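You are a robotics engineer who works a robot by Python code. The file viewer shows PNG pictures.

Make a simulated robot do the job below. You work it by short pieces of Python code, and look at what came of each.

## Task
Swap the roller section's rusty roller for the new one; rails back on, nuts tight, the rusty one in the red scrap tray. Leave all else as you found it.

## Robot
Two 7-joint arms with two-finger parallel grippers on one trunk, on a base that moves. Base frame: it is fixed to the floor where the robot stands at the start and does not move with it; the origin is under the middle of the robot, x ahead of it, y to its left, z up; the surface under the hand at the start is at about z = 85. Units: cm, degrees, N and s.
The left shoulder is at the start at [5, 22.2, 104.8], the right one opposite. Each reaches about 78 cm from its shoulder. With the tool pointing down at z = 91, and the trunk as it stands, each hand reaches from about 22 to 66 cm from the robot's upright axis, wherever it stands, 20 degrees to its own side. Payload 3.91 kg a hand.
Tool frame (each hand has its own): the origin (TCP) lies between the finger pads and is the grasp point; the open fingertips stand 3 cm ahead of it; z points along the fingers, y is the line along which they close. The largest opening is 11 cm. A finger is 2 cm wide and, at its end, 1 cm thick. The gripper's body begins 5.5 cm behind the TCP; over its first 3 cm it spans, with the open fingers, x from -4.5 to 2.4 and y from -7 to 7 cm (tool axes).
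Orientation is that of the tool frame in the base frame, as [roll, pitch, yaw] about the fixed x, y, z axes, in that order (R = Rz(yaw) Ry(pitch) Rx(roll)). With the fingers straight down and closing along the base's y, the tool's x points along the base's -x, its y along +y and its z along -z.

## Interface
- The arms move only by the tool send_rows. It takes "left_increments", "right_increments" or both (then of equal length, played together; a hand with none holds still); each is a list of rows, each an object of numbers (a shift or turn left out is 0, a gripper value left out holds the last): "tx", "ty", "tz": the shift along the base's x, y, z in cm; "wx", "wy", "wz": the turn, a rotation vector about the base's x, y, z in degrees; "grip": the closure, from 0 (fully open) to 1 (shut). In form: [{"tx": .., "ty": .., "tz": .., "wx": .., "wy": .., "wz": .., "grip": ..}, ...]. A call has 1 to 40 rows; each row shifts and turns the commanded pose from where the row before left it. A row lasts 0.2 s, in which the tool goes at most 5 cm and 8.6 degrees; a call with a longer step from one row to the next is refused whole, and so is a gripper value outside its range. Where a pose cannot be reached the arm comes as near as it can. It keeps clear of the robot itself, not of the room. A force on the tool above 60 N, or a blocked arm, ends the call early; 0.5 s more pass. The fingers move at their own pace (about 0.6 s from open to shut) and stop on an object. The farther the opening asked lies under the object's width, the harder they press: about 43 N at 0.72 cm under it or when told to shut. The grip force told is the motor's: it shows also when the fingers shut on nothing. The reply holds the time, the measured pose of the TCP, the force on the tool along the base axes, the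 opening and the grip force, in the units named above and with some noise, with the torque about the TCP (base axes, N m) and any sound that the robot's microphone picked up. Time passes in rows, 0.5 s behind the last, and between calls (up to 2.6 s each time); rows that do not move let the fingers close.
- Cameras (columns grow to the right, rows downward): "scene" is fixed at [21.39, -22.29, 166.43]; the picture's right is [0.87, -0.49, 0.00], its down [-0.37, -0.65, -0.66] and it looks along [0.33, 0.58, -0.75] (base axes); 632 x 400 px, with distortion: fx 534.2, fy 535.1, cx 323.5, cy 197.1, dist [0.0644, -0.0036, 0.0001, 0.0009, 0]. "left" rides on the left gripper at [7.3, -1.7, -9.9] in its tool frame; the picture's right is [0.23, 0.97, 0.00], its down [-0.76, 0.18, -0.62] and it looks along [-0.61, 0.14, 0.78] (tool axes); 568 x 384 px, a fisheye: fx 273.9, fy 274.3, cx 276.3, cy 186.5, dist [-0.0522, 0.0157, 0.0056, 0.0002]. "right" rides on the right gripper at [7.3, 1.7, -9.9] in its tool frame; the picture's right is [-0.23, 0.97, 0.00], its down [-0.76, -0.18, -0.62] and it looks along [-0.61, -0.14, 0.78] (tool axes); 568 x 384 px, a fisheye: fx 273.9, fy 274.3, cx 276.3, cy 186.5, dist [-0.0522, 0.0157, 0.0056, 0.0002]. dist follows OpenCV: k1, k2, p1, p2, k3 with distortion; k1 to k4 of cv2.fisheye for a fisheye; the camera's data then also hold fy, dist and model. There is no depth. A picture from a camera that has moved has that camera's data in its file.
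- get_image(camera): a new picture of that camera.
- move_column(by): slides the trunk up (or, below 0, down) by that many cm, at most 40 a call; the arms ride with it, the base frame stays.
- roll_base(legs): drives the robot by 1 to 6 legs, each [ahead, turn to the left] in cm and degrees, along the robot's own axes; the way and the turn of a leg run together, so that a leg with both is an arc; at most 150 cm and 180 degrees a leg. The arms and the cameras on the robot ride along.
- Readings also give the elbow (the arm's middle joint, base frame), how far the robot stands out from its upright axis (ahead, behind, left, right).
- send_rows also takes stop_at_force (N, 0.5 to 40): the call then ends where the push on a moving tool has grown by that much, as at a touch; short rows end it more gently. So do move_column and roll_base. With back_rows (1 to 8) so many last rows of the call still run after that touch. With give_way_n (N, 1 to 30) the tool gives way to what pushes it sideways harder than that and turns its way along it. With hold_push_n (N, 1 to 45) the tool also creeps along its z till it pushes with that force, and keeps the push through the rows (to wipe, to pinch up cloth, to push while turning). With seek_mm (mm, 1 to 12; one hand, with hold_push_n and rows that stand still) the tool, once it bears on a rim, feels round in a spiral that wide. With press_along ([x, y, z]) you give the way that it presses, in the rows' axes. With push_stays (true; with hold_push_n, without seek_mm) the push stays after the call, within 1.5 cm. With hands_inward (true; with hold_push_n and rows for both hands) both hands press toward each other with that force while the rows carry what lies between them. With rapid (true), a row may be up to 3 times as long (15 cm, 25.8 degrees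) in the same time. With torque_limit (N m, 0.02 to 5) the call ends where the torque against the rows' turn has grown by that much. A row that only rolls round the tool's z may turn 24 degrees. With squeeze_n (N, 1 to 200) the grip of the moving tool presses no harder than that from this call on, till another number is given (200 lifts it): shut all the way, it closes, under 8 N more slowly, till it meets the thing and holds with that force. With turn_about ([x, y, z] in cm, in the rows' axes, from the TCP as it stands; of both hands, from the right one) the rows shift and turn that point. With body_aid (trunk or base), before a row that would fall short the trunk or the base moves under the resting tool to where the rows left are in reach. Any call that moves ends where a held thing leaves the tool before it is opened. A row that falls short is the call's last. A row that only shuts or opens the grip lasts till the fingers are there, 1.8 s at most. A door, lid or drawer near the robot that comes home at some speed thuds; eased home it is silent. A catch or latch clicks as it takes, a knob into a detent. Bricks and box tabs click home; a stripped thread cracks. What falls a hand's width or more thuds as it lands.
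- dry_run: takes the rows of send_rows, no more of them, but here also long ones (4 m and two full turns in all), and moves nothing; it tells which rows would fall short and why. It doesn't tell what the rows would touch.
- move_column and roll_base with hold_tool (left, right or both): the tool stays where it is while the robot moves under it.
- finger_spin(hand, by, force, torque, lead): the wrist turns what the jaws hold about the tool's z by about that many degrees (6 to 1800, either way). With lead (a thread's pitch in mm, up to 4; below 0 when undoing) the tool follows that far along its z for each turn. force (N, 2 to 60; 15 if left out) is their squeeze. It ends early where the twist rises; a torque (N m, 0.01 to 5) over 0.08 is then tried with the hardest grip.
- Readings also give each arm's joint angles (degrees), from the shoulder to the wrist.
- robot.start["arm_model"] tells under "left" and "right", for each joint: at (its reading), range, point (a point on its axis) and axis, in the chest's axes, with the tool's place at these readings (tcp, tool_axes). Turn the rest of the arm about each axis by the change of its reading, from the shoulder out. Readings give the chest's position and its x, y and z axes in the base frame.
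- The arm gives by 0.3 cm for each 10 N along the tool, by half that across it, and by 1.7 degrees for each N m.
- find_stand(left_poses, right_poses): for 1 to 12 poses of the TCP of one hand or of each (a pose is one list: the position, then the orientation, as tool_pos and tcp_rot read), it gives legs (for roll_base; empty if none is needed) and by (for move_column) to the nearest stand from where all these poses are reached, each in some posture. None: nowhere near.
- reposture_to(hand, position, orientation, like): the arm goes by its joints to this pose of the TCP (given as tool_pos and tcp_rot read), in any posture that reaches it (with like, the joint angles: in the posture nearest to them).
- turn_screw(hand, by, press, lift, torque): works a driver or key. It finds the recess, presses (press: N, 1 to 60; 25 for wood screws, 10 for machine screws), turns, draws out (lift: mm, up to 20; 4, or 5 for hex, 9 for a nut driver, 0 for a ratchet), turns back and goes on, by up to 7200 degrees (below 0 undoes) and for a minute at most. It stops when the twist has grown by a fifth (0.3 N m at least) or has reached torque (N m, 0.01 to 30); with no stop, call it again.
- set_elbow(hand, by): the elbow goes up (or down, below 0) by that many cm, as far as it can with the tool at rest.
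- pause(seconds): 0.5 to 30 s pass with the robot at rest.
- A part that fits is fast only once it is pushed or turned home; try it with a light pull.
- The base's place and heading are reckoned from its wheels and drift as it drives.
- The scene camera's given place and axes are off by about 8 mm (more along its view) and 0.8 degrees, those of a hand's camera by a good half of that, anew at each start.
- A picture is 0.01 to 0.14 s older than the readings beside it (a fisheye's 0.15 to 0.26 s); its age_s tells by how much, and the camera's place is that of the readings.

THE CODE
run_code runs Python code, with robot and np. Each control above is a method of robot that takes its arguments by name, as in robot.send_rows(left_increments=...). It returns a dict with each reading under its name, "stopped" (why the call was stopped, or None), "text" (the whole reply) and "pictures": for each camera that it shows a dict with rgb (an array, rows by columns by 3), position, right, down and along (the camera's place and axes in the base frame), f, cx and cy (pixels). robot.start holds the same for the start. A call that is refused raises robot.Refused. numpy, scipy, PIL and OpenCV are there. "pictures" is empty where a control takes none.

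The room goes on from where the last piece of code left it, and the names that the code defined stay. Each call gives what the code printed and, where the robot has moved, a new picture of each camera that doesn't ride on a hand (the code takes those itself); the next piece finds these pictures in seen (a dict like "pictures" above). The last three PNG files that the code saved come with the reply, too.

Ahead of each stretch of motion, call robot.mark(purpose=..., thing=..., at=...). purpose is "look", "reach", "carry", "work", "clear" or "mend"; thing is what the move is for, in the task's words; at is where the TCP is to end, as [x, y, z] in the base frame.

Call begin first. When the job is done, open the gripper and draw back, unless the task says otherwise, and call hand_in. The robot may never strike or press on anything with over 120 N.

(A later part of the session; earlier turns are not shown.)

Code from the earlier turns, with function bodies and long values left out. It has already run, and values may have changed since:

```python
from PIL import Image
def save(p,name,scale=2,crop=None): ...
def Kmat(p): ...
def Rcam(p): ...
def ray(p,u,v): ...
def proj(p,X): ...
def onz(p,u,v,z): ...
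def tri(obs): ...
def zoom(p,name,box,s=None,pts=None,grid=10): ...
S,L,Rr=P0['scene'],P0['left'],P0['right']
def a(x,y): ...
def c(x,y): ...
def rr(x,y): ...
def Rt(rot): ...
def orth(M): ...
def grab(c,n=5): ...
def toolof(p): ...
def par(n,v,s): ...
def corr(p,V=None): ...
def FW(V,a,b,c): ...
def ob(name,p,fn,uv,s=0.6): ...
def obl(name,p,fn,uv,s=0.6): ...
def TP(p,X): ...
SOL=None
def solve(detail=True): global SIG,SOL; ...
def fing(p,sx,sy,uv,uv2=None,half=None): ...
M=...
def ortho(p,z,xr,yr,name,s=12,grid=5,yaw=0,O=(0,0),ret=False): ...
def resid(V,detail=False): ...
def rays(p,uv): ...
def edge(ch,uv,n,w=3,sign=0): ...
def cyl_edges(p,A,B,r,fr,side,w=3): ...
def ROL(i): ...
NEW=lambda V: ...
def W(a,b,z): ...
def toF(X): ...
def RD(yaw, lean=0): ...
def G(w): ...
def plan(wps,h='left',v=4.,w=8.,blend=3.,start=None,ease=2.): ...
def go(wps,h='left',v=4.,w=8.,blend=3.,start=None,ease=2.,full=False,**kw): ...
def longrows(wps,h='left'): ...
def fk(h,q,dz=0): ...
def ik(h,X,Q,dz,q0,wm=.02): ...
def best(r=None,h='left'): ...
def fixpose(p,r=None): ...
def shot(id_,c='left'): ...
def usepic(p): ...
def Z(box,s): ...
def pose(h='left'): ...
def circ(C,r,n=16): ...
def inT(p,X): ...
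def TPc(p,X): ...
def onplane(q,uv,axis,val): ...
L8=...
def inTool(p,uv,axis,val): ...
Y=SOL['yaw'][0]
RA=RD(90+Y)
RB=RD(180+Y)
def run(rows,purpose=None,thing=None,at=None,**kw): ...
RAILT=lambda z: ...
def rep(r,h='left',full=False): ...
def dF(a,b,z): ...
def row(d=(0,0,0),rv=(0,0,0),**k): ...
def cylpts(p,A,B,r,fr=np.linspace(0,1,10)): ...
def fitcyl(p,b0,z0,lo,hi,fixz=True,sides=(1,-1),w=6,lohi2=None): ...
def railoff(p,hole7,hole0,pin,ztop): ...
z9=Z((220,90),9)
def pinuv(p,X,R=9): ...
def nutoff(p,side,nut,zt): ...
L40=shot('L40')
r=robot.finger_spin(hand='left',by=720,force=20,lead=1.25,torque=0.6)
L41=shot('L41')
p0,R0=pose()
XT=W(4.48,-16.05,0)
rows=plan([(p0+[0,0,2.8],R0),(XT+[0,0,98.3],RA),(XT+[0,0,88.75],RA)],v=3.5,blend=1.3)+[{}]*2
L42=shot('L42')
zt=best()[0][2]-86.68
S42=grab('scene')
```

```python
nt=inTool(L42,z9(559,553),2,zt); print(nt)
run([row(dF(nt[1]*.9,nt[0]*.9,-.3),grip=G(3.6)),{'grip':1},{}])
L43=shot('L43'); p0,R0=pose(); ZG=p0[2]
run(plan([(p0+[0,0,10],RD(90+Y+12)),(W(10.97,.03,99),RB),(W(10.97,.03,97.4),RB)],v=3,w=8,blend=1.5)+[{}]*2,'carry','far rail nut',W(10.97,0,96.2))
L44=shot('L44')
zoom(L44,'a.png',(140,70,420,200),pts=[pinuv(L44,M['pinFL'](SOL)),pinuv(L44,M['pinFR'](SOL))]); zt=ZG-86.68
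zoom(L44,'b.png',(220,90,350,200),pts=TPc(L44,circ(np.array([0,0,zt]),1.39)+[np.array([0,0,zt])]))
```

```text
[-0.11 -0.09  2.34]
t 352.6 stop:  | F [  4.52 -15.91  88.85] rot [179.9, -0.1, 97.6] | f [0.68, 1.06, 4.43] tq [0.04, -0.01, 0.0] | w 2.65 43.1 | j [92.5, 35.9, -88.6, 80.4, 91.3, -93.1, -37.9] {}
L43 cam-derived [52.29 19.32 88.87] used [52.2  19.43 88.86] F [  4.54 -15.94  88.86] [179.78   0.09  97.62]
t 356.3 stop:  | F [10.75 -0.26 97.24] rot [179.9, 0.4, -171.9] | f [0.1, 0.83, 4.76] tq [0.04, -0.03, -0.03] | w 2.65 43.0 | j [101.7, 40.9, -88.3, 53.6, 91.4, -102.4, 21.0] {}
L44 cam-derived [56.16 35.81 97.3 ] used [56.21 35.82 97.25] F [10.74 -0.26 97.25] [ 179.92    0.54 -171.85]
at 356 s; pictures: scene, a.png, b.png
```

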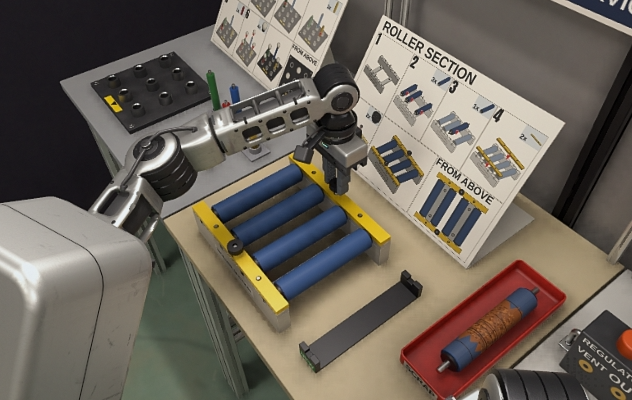

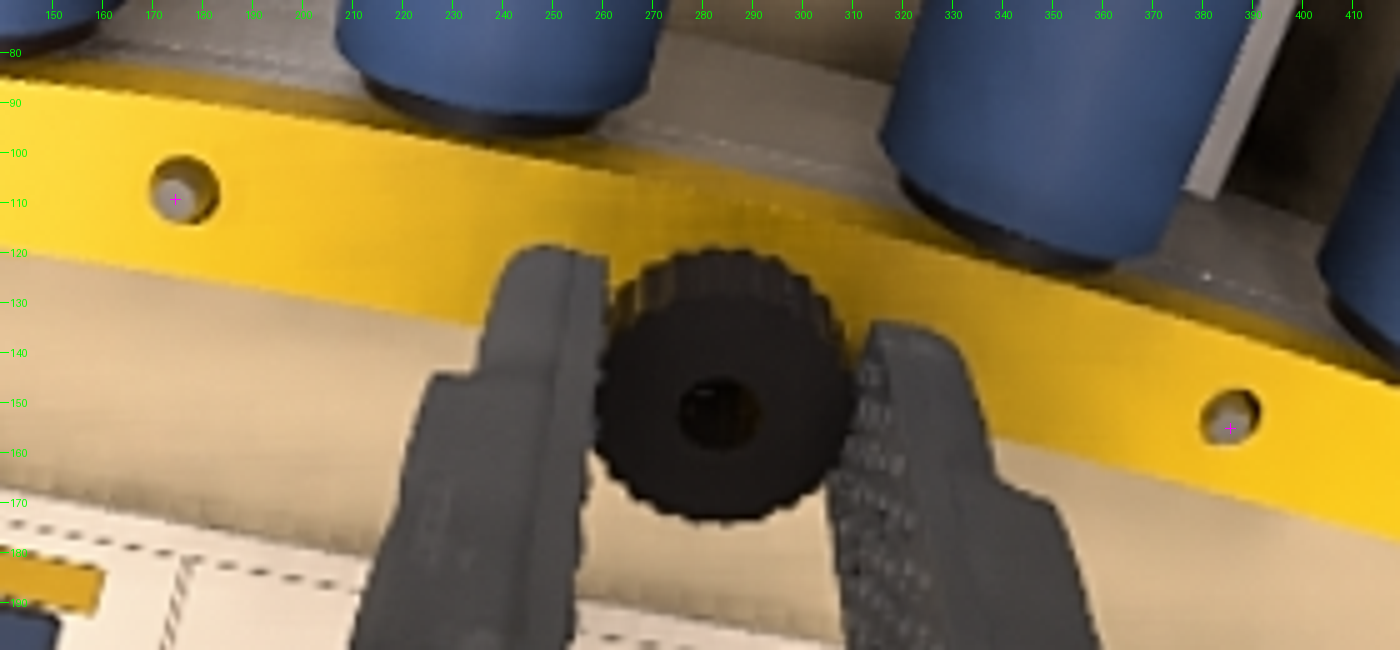

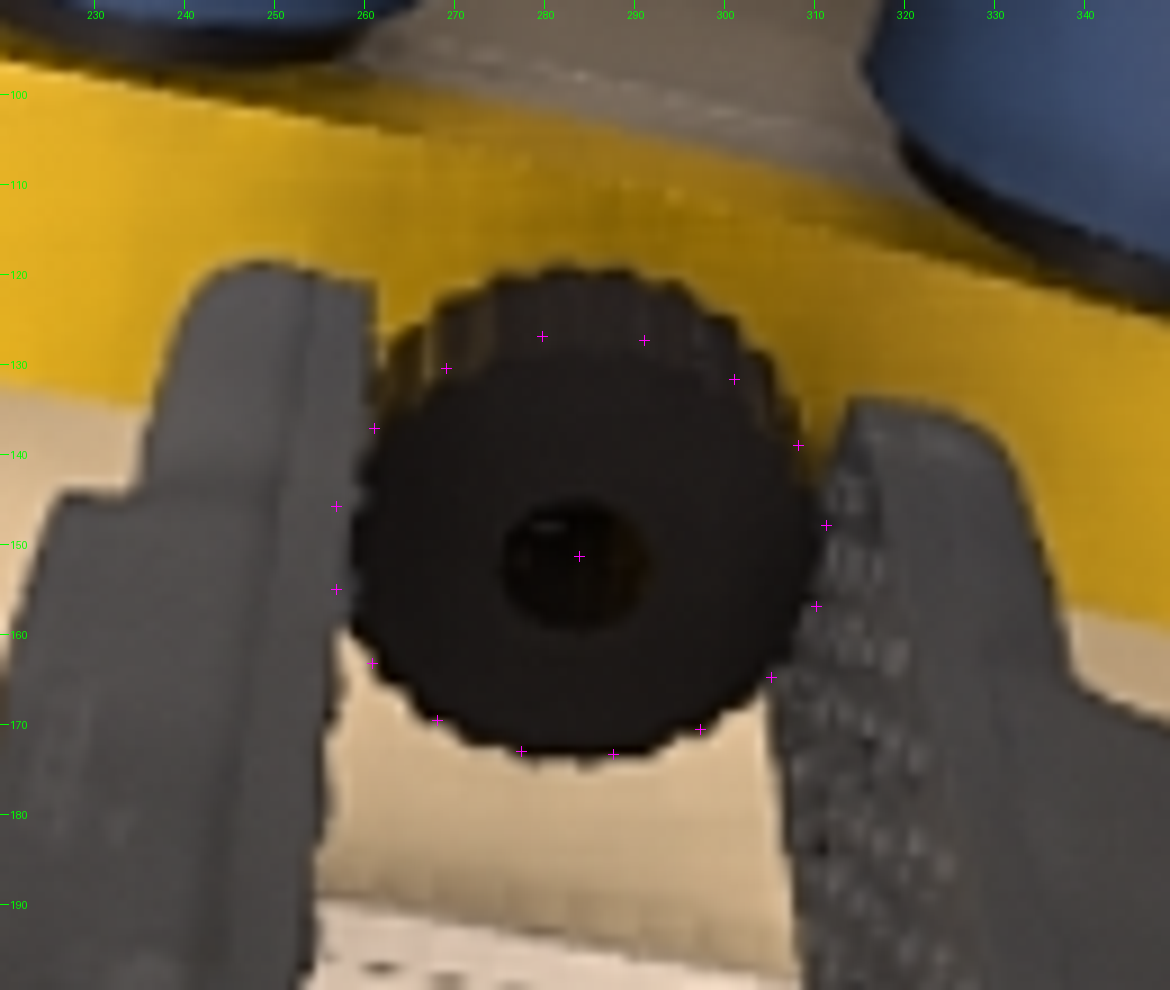

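```python
NUV=z9(575,565)
nd=nutoff(L44,'F',NUV,2.17)
rv=(RB*best()[1].inv()).as_rotvec(degrees=True)*.6
run([row(dF(0,0,.2)),row(dF(nd[0]*.8,nd[1]*.8,.08),rv),{},{}])
L45=shot('L45'); nd=nutoff(L45,'F',NUV,2.17)
if np.abs(nd).max()<.13:
    run([row(dF(nd[0]*.6,nd[1]*.6,-.05))]+[{'tz':-.12}]*12,stop_at_force=5)
    L45=shot('L45'); nutoff(L45,'F',NUV,2.17)
zoom(L45,'a.png',(140,70,420,200),pts=[pinuv(L45,M['pinFL'](SOL)),pinuv(L45,M['pinFR'](SOL))])
```

```text
k 0.993 mid [11.06  0.02 92.06] nut in tool [-0.06 -0.01  2.17] nut bottom [10.83 -0.26 93.38] need [ 0.23  0.28 -1.32]
t 357.2 stop:  | F [11.04  0.03 97.16] rot [-179.9, 0.2, -172.0] | f [-0.12, -0.26, -0.04] tq [-0.01, 0.02, 0.01] | w 2.65 43.6 | j [101.6, 40.3, -88.2, 51.7, 91.3, -102.6, 19.7] {}
L45 cam-derived [56.46 36.05 97.25] used [56.47 36.13 97.18] F [11.04  0.02 97.18] [-179.85    0.25 -171.94]
k 0.995 mid [11.1   0.01 92.02] nut in tool [-0.06 -0.01  2.17] nut bottom [11.12 -0.01 93.31] need [-0.02  0.01 -1.29]
t 358.9 stop: stopped in row 6 (left hand): the force on the tool changed by as much as was asked; the c | F [11.04  0.03 97.02] rot [-179.9, 0.2, -172.0] | f [0.1, -0.8, -0.1] tq [0.01, 0.01, -0.01] | w 2.65 42.8 | j [101.3, 40.4, -88.0, 51.9, 91.1, -102.5, 19.8] {}
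L45 cam-derived [56.5  36.11 97.21] used [56.48 36.13 97.06] F [11.05  0.02 97.06] [-179.81    0.25 -172.06]
k 0.993 mid [11.09  0.05 92.05] nut in tool [-0.06 -0.01  2.17] nut bottom [11.13 -0.   93.19] need [-0.03  0.06 -1.14]
at 359 s; pictures: scene, a.png
```

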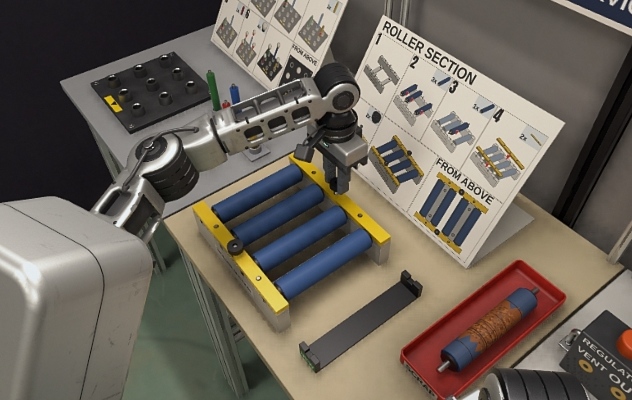

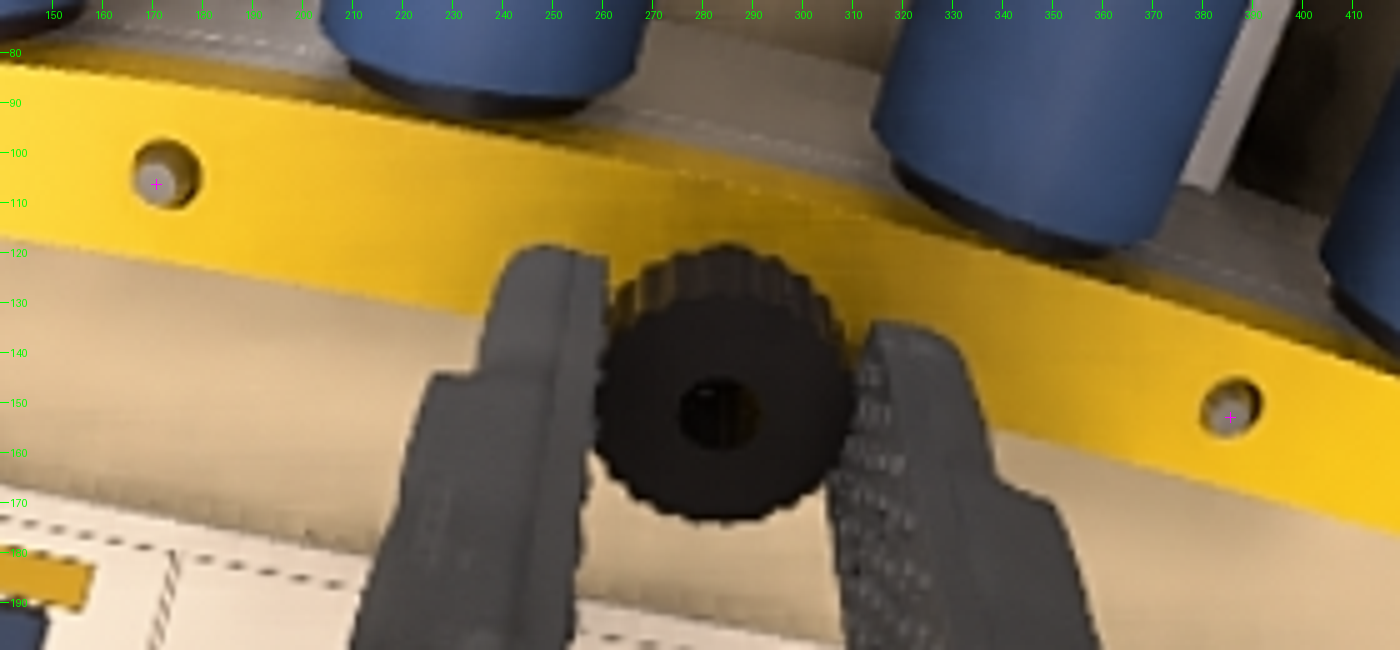

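```python
def strip(ps,box,name,s=7,gam=.55):
    ims=[np.array(Image.fromarray((255*(p['rgb']/255.)**gam).astype(np.uint8)).crop(box).resize(((box[2]-box[0])*s,(box[3]-box[1])*s),Image.BICUBIC)) for p in ps]
    A=np.concatenate(ims,1); A[::10*s,::3]=(0,255,0); Image.fromarray(A).save(name)
strip([L43,L44,L45],(250,110,318,182),'a.png')
zoom(L45,'b.png',(150,85,195,125)); zoom(L45,'c.png',(365,130,410,170))
```

```text
at 359 s; pictures: a.png, b.png, c.png
```

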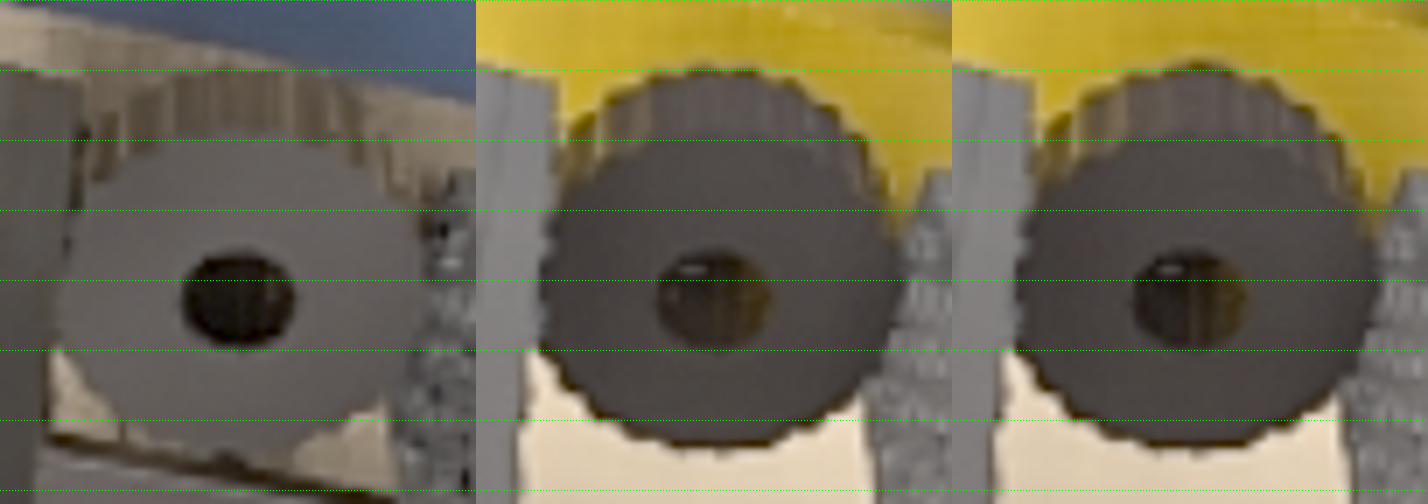

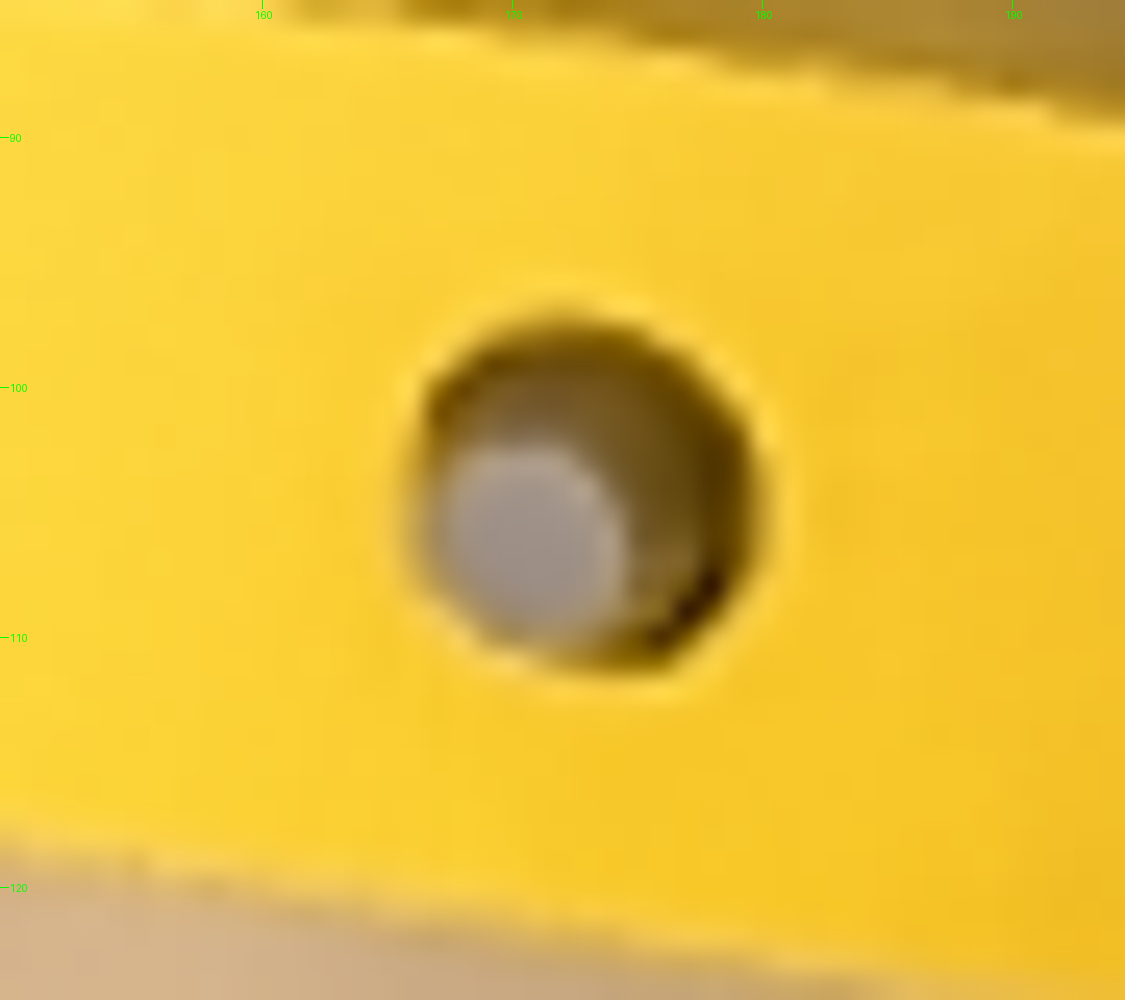

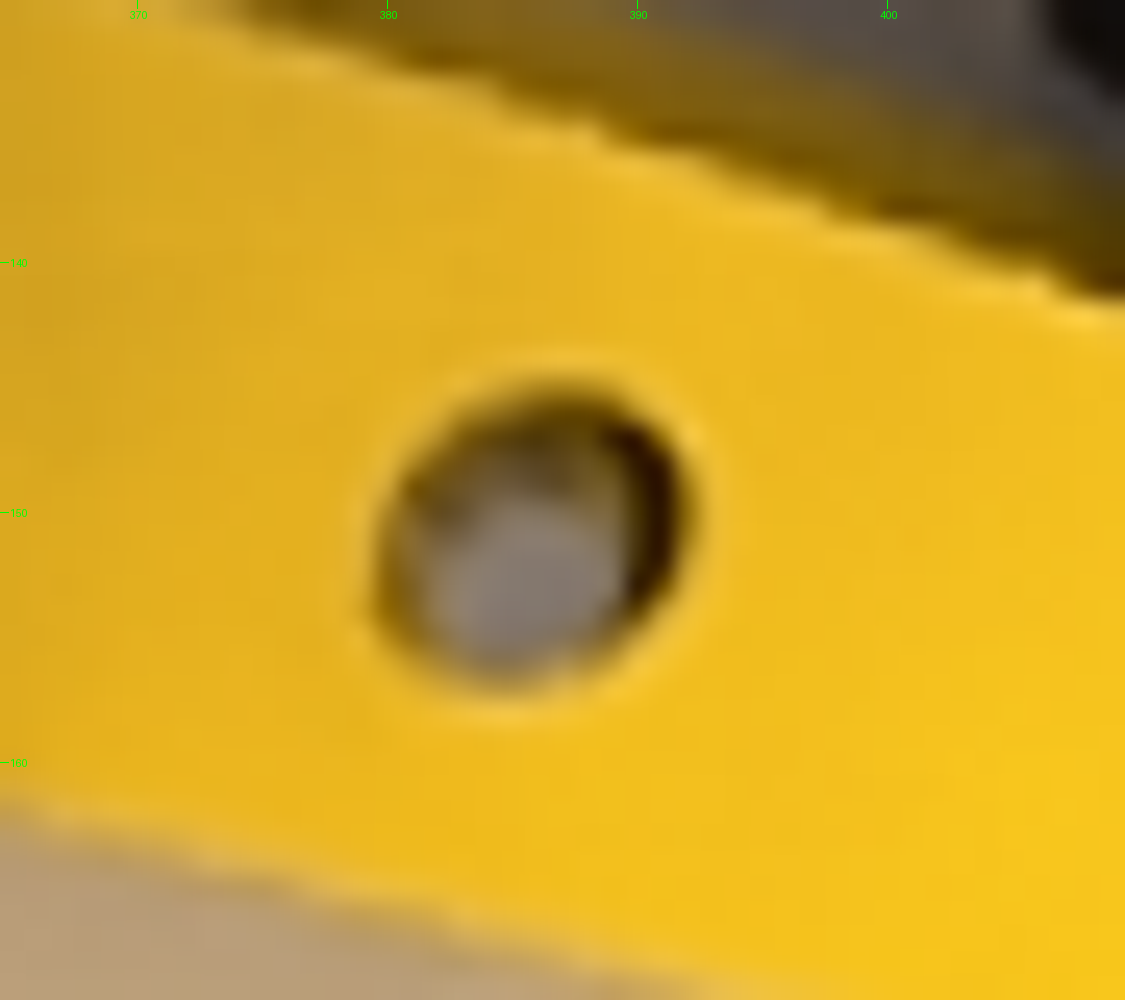

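```python
run([row(dF(-.04,.06,0))]+[{'tz':-.12}]*10,stop_at_force=7)
L46=shot('L46'); nutoff(L46,'F',NUV,2.17)
zoom(L46,'a.png',(140,70,420,200),pts=[pinuv(L46,M['pinFL'](SOL)),pinuv(L46,M['pinFR'](SOL))])
```

```text
t 361.8 stop: stopped in row 11 (left hand): the force on the tool changed by as much as was asked; the  | F [11.01  0.09 96.3 ] rot [-179.7, 0.2, -172.0] | f [1.4, -2.4, -0.7] tq [-0.07, -0.02, 0.0] | w 2.65 42.6 | j [100.4, 41.1, -87.6, 53.0, 91.0, -101.8, 20.1] {}
L46 cam-derived [56.51 36.24 96.42] used [56.45 36.21 96.33] F [11.03  0.1  96.33] [-179.68    0.38 -171.95]
k 0.993 mid [11.13  0.09 92.04] nut in tool [-0.06 -0.01  2.17] nut bottom [11.12  0.07 92.46] need [ 0.01  0.02 -0.42]
at 362 s; pictures: scene, a.png
```

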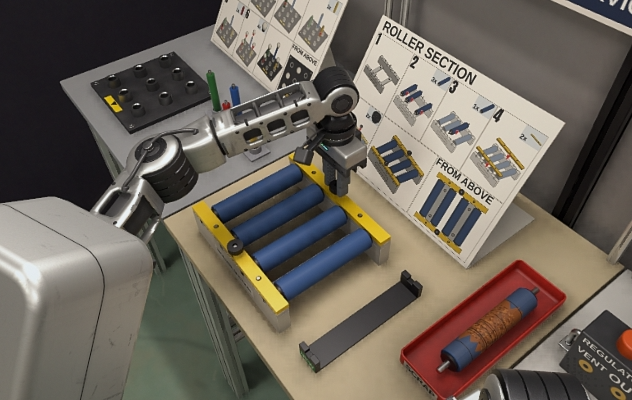

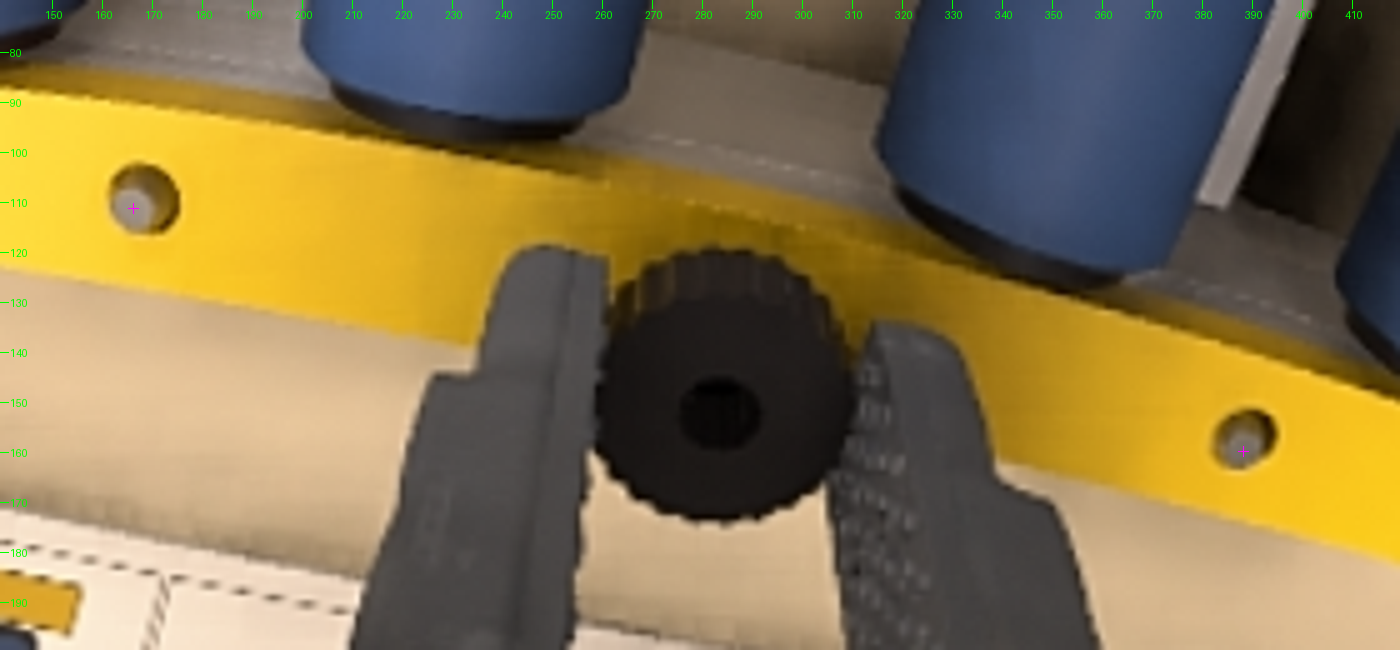

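```python
run([{'wz':-21.5}]*8,'work','far rail nut',W(11,0,95.7),hold_push_n=4)
TOT=172
def stroke(shift=(0,0,0),ang=300):
    global TOT
    n=int(np.ceil((ang-8)/23.9))
    run([{'grip':G(3.6)},row(shift,(0,0,8))]+[{'wz':(ang-8)/n}]*n+[{},{'grip':1}],squeeze_n=25)
    n=int(np.ceil(ang/23.9))
    r=run([{'tz':-.125*ang/360/2}]+[{'wz':-ang/n}]*n,torque_limit=.3); TOT+=ang
    return r
r=stroke(dF(.04,-.03,-.02))
L47=shot('L47'); zt=2.17
zoom(L47,'a.png',(140,0,420,240),pts=TPc(L47,circ(np.array([0,0,zt]),1.39)+[np.array([0,0,zt])]))
```

```text
t 364.0 stop:  | F [11.14  0.12 96.27] rot [179.9, -0.3, 15.7] | f [6.7, -1.7, 4.2] tq [0.05, 0.02, -0.02] | w 2.65 42.9 | j [96.8, 40.6, -79.8, 52.7, 85.2, -104.4, -152.3] {}
t 369.4 stop:  | F [10.99  0.2  96.08] rot [180.0, -0.1, -44.2] | f [0.92, 0.6, 0.26] tq [0.02, 0.01, 0.03] | w 2.72 25.0 | j [93.0, 40.1, -71.7, 53.0, 79.3, -107.5, 147.4] {}
t 372.6 stop:  | F [10.88  0.03 95.92] rot [180.0, 0.2, 15.6] | f [-2.3, -3.3, -0.8] tq [0.0, -0.04, 0.01] | w 2.72 25.0 | j [96.5, 40.7, -80.2, 53.0, 85.5, -104.4, -152.1] {}
L47 cam-derived [56.44 36.17 96.02] used [56.34 36.13 95.94] F [10.91  0.04 95.94] [-179.94    0.31   15.67]
at 373 s; pictures: scene, a.png
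```

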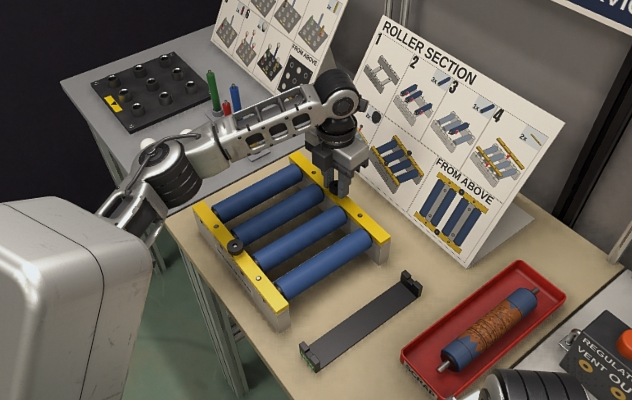

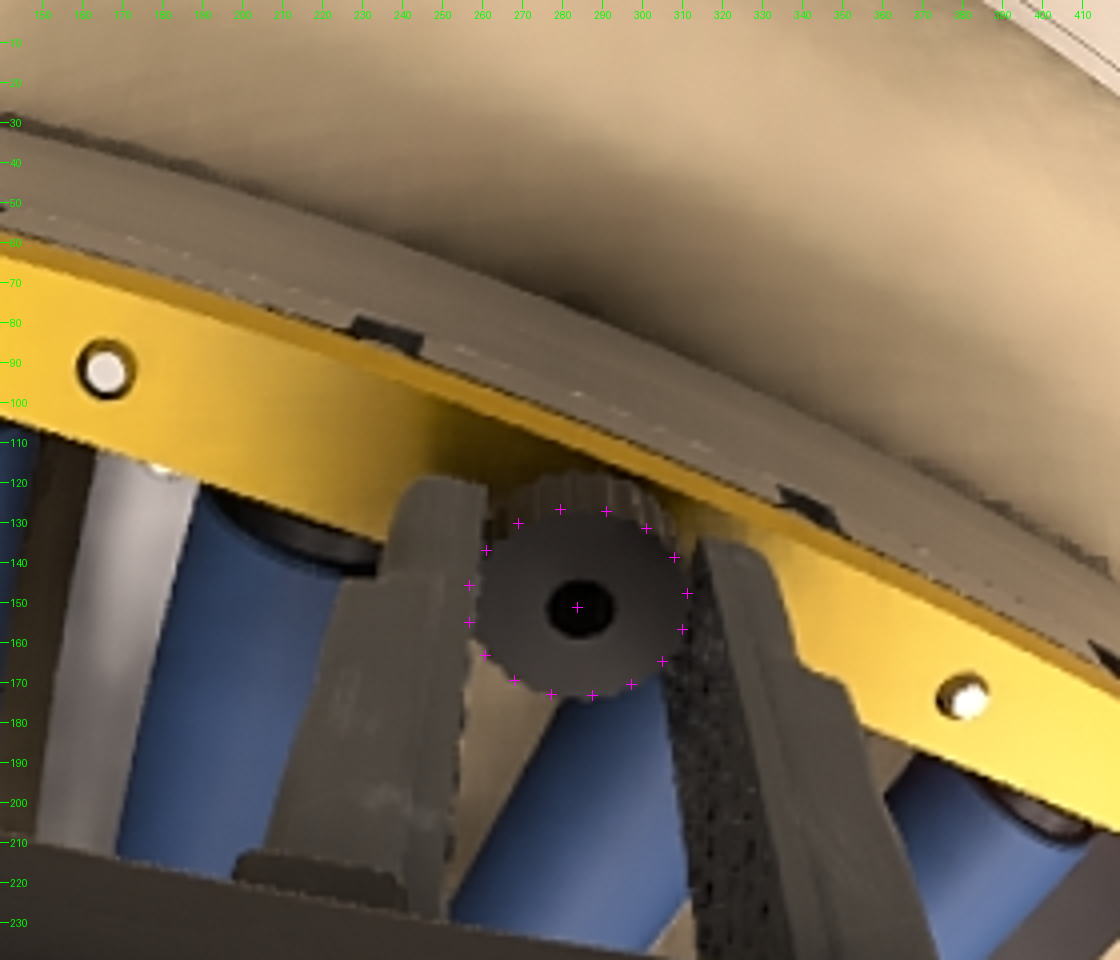

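```python
for i in range(3):
    r=stroke((0,0,-.05))
    if r['stopped']: print(r['text']); break
print(TOT)
L48=shot('L48'); zt=best()[0][2]-93.58
zoom(L48,'a.png',(140,0,420,240),pts=TPc(L48,circ(np.array([0,0,zt]),1.39)+[np.array([0,0,zt])]))
```

```text
t 377.0 stop:  | F [10.98  0.2  95.94] rot [-179.7, 0.0, -44.1] | f [0.1, -0.27, 0.06] tq [-0.04, 0.03, -0.04] | w 2.72 24.1 | j [93.0, 40.3, -72.1, 53.5, 79.5, -107.0, 147.9] {}
t 380.3 stop:  | F [10.91  0.05 95.77] rot [-179.9, 0.3, 15.8] | f [-1.8, -2.1, -1.0] tq [-0.16, 0.06, 0.01] | w 2.72 24.6 | j [95.1, 40.5, -77.6, 53.2, 83.5, -105.1, -152.1] {}
t 385.1 stop:  | F [10.92  0.14 95.96] rot [179.7, 0.2, -44.4] | f [-1.18, -0.79, -0.26] tq [-0.03, 0.05, -0.03] | w 2.72 23.9 | j [93.3, 39.6, -71.9, 52.1, 79.4, -107.8, 146.8] {}
t 388.4 stop:  | F [10.85  0.04 95.76] rot [-180.0, 0.1, 15.0] | f [-1.9, -2.7, 0.1] tq [0.0, -0.05, -0.01] | w 2.72 24.4 | j [95.7, 40.7, -78.4, 53.3, 84.3, -104.9, -152.6] {}
t 392.7 stop:  | F [10.95  0.21 95.69] rot [-180.0, -0.1, -44.4] | f [-0.34, -0.22, 0.05] tq [0.03, -0.03, 0.02] | w 2.72 24.9 | j [92.0, 40.3, -71.0, 53.5, 78.9, -107.1, 147.3] {}
t 396.1 stop:  | F [10.92  0.15 95.62] rot [-179.9, 0.5, 15.3] | f [-2.9, -3.1, -1.1] tq [-0.08, 0.0, -0.01] | w 2.72 24.5 | j [95.9, 40.6, -79.5, 52.9, 85.0, -104.6, -152.7] {}
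1372
L48 cam-derived [56.41 36.06 95.55] used [56.35 36.21 95.61] F [10.93  0.11 95.61] [-179.96    0.59   15.12]
at 396 s; pictures: scene, a.png
```

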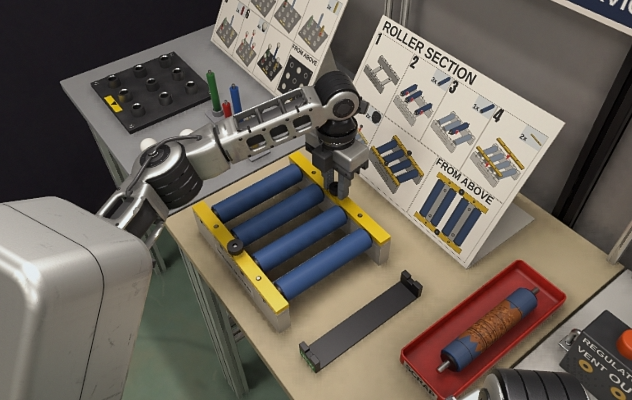

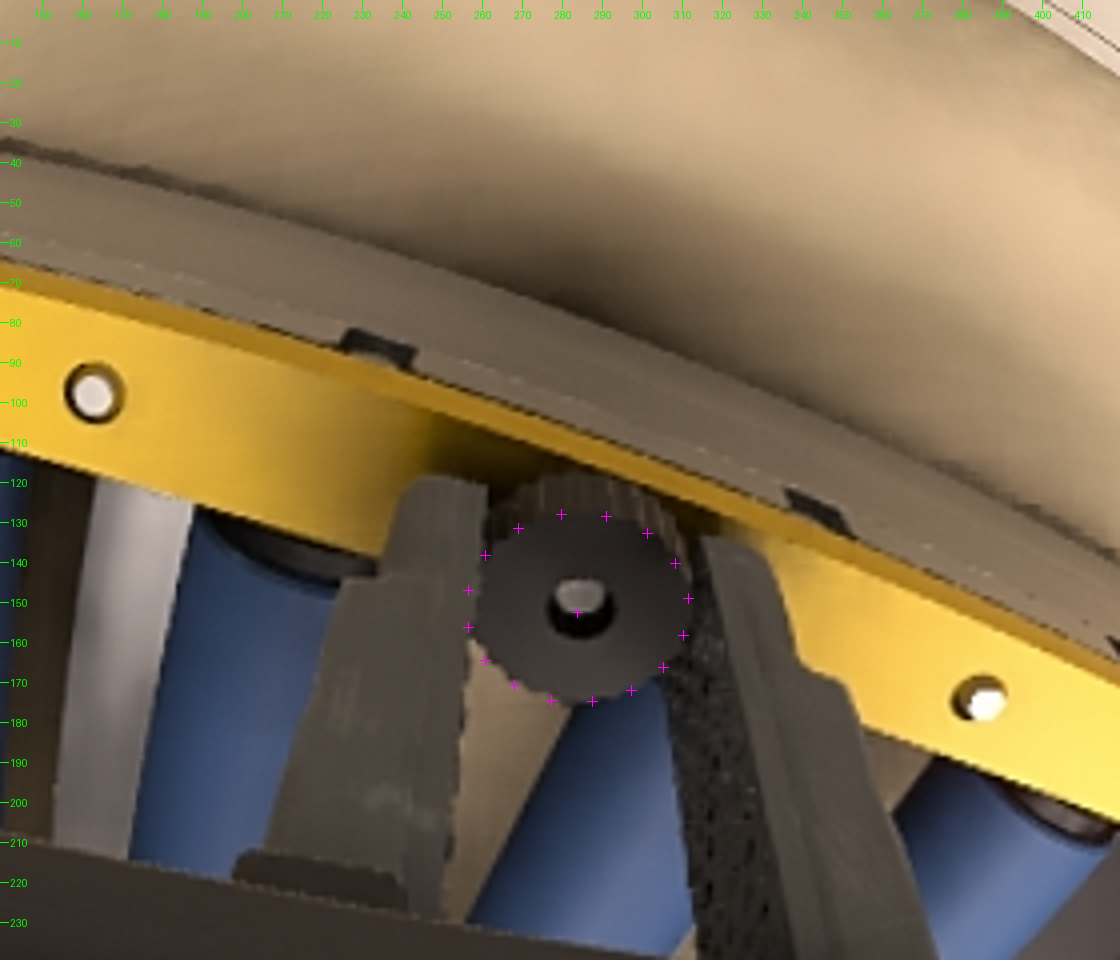

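```python
run([{'grip':G(3.6)},row((-.02,-.02,0),(0,0,8))]+[{'wz':23.5}]*12+[{},{'grip':1}],squeeze_n=25)
r=run([{'wz':-10}]*26,torque_limit=.25); print(r['text'][-350:])
```

```text
t 400.9 stop:  | F [10.9   0.3  95.77] rot [-179.8, 0.2, -54.1] | f [0.05, -0.07, 0.15] tq [0.05, 0.0, 0.02] | w 2.65 24.0 | j [91.6, 40.0, -69.5, 53.4, 77.6, -107.9, 137.4] {}
t 403.4 stop: stopped in row 10 (left hand): the torque grew by the amount asked; the commanded pose is  | F [11.08  0.12 95.77] rot [-179.8, 0.3, -142.9] | f [-0.1, 0.2, 0.6] tq [0.06, 0.11, -0.21] | w 2.66 23.2 | j [93.7, 40.3, -74.0, 53.1, 81.0, -106.1, 49.0] {}
, -120.0]
trunk travel left (down, up): [-29.0, 19.2]
robot x, y, heading: [-0.04, -0.34, 0.3]
stands out: [61.8, 29.3, 46.5, 46.1]
chest position: [0.01, 0.03, 104.85]
chest axes: [[1.0, 0.0002, 0.0], [-0.0002, 1.0, 0.0], [0.0, 0.0, 1.0]]
stopped in row 10 (left hand): the torque grew by the amount asked; the commanded pose is now the measured one
at 403 s; pictures: scene
```

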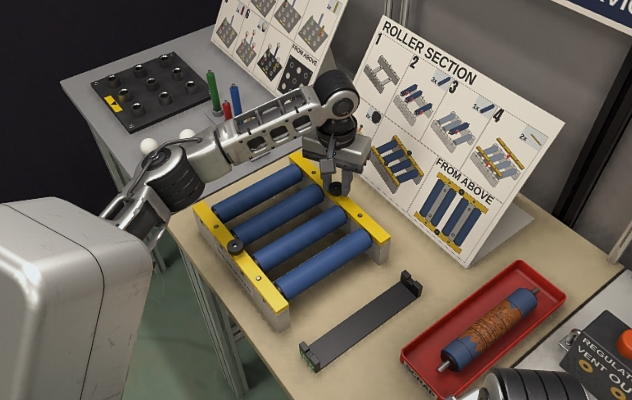

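```python
L49=shot('L49')
r=run([{'grip':1}]+[{'wz':-1.5}]*30,torque_limit=.75,squeeze_n=200); print(r['text'][-250:])
L50=shot('L50'); strip([L8,L49,L50],(250,110,318,182),'a.png')
```

```text
L49 cam-derived [56.28 36.09 95.78] used [56.46 36.21 95.77] F [11.04  0.1  95.77] [-179.84    0.34 -142.82]
t 410.4 stop:  | F [11.03  0.11 95.74] rot [-179.6, 0.4, 173.0] | f [-0.2, -0.1, -0.2] tq [-0.03, 0.06, 0.08] | w 2.65 42.2 | j [93.3, 40.4, -73.2, 53.3, 80.8, -106.4, 4.9] {}
 of: [170.0, -170.0]
trunk travel left (down, up): [-29.0, 19.2]
robot x, y, heading: [-0.03, -0.34, 0.3]
stands out: [61.0, 29.3, 46.6, 46.1]
chest position: [0.02, 0.03, 104.85]
chest axes: [[1.0, 0.0, 0.0], [0.0, 1.0, -0.0001], [0.0, 0.0001, 1.0]]
L50 cam-derived [56.4  36.25 95.81] used [56.44 36.22 95.75] F [11.02  0.12 95.75] [-179.72    0.4   173.1 ]
at 410 s; pictures: scene, a.png
```

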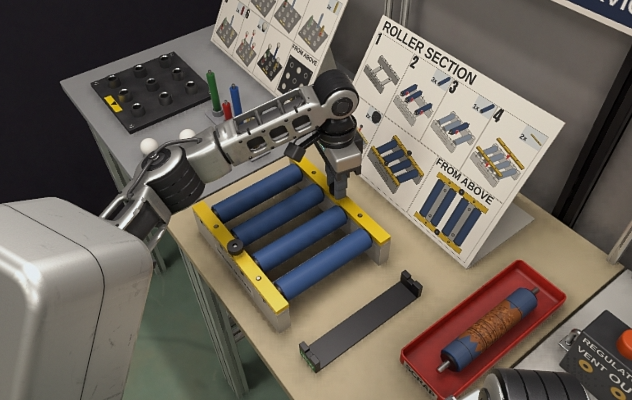

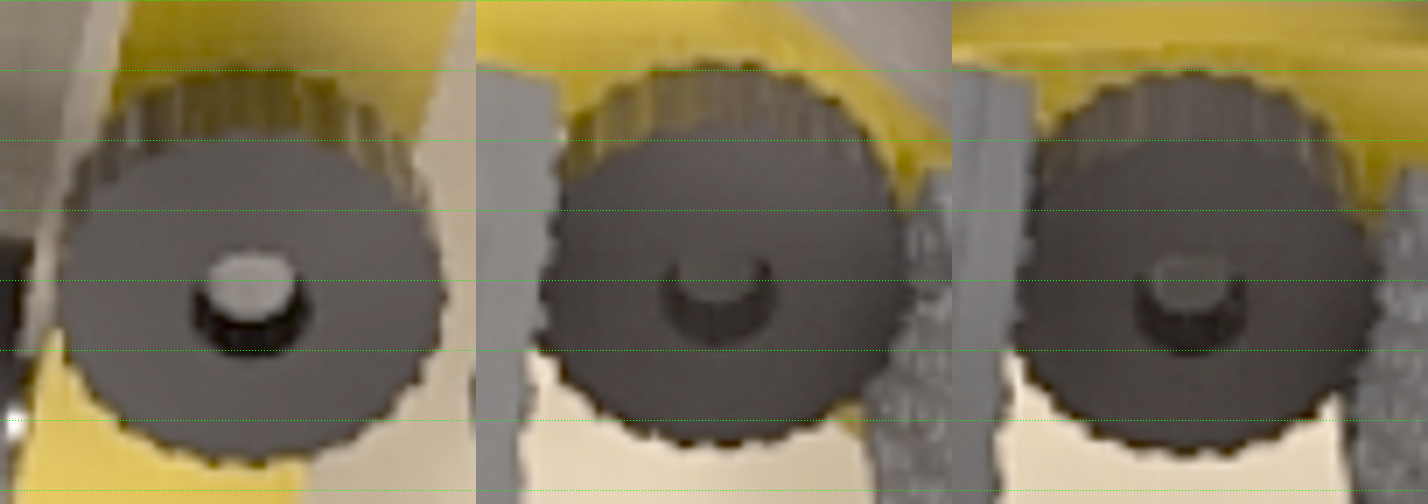

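```python
r=robot.finger_spin(hand='left',by=160,force=40,lead=1.25,torque=0.6)
rep(r,full=True)
L51=shot('L51'); strip([L8,L41,L51],(250,110,318,182),'a.png')
```

```text
time_s: 431.9
left_tool_pos: [56.33, 36.13, 95.69]
left_tcp_rot: [-179.8, 0.4, 122.6]
left_ft_force: [-0.1, 0.0, -0.3]
left_mean force: [-0.58, 0.42, -0.15]
left_ft_torque: [-0.01, 0.0, 0.01]
left_grip_width: 4.19
left_grip_force: 0.1
left_joint angles: [86.0, 37.3, -55.2, 52.7, 66.9, -112.8, -47.7]
left_elbow: [29.73, 38.99, 104.04]
right_tool_pos: [40.11, -17.64, 110.48]
right_tcp_rot: [-180.0, 0.0, -180.0]
right_ft_force: [-0.2, -0.2, 0.0]
right_mean force: [-0.01, -0.11, -0.13]
right_ft_torque: [0.01, -0.03, 0.03]
right_grip_width: 11.01
right_grip_force: 0.0
right_joint angles: [130.5, 39.3, -97.5, 93.2, -57.2, 106.2, -123.4]
right_elbow: [23.6, -39.44, 120.25]
trunk travel left (down, up): [-29.0, 19.2]
robot x, y, heading: [-0.03, -0.34, 0.3]
stands out: [62.5, 29.3, 46.0, 46.1]
chest position: [0.02, 0.03, 104.85]
chest axes: [[1.0, 0.0, 0.0], [0.0, 1.0, 0.0], [0.0, 0.0, 1.0]]
fingers rolled: 151.0
strokes: 6
stopped: the twist at the wrist rose to the torque asked for
L51 cam-derived [56.41 36.2  95.8 ] used [56.42 36.17 95.76] F [10.99  0.06 95.76] [-179.91    0.52  122.61]
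at 432 s; pictures: scene, a.png
```

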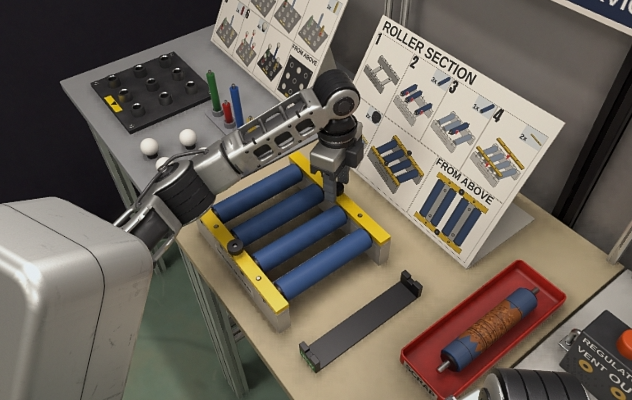

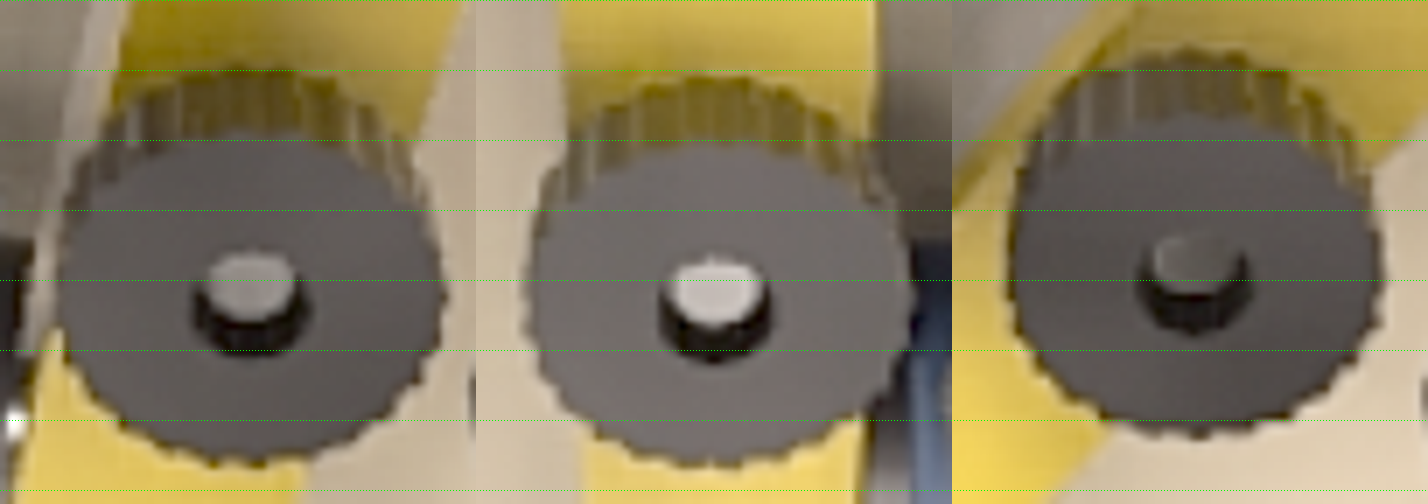

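```python
p0,R0=pose(); XE=np.array([36,43,107.])
run(plan([(p0+[0,0,4],R0,4.5),(XE,R0,11)],v=3.5,blend=2)+[{}],'clear','roller section',XE)
SE=grab('scene'); LE=shot('LE')
zoom(SE,'a.png',(180,135,390,385))
A=np.concatenate([S['rgb'],SE['rgb']],0); Image.fromarray(A).resize((1011,1280),Image.LANCZOS).save('b.png')
zoom(LE,'c.png',(0,0,568,384),s=2,pts=proj(corr(LE),[f(SOL) for f in M.values()]),grid=20)
```

```text
t 434.3 stop:  | F [ -8.17   9.57 107.05] rot [179.9, 0.6, 122.5] | f [0.3, -0.4, 1.0] tq [0.03, 0.0, -0.01] | w 10.77 0.0 | j [147.9, 73.3, -119.1, 93.8, 107.8, -115.1, -37.1] {}
LE cam-derived [ 36.16  43.01 107.12] used [ 36.15  42.98 107.06] F [ -8.16   9.57 107.06] [179.81   0.7  122.45]
at 434 s; pictures: scene, a.png, b.png, c.png
```

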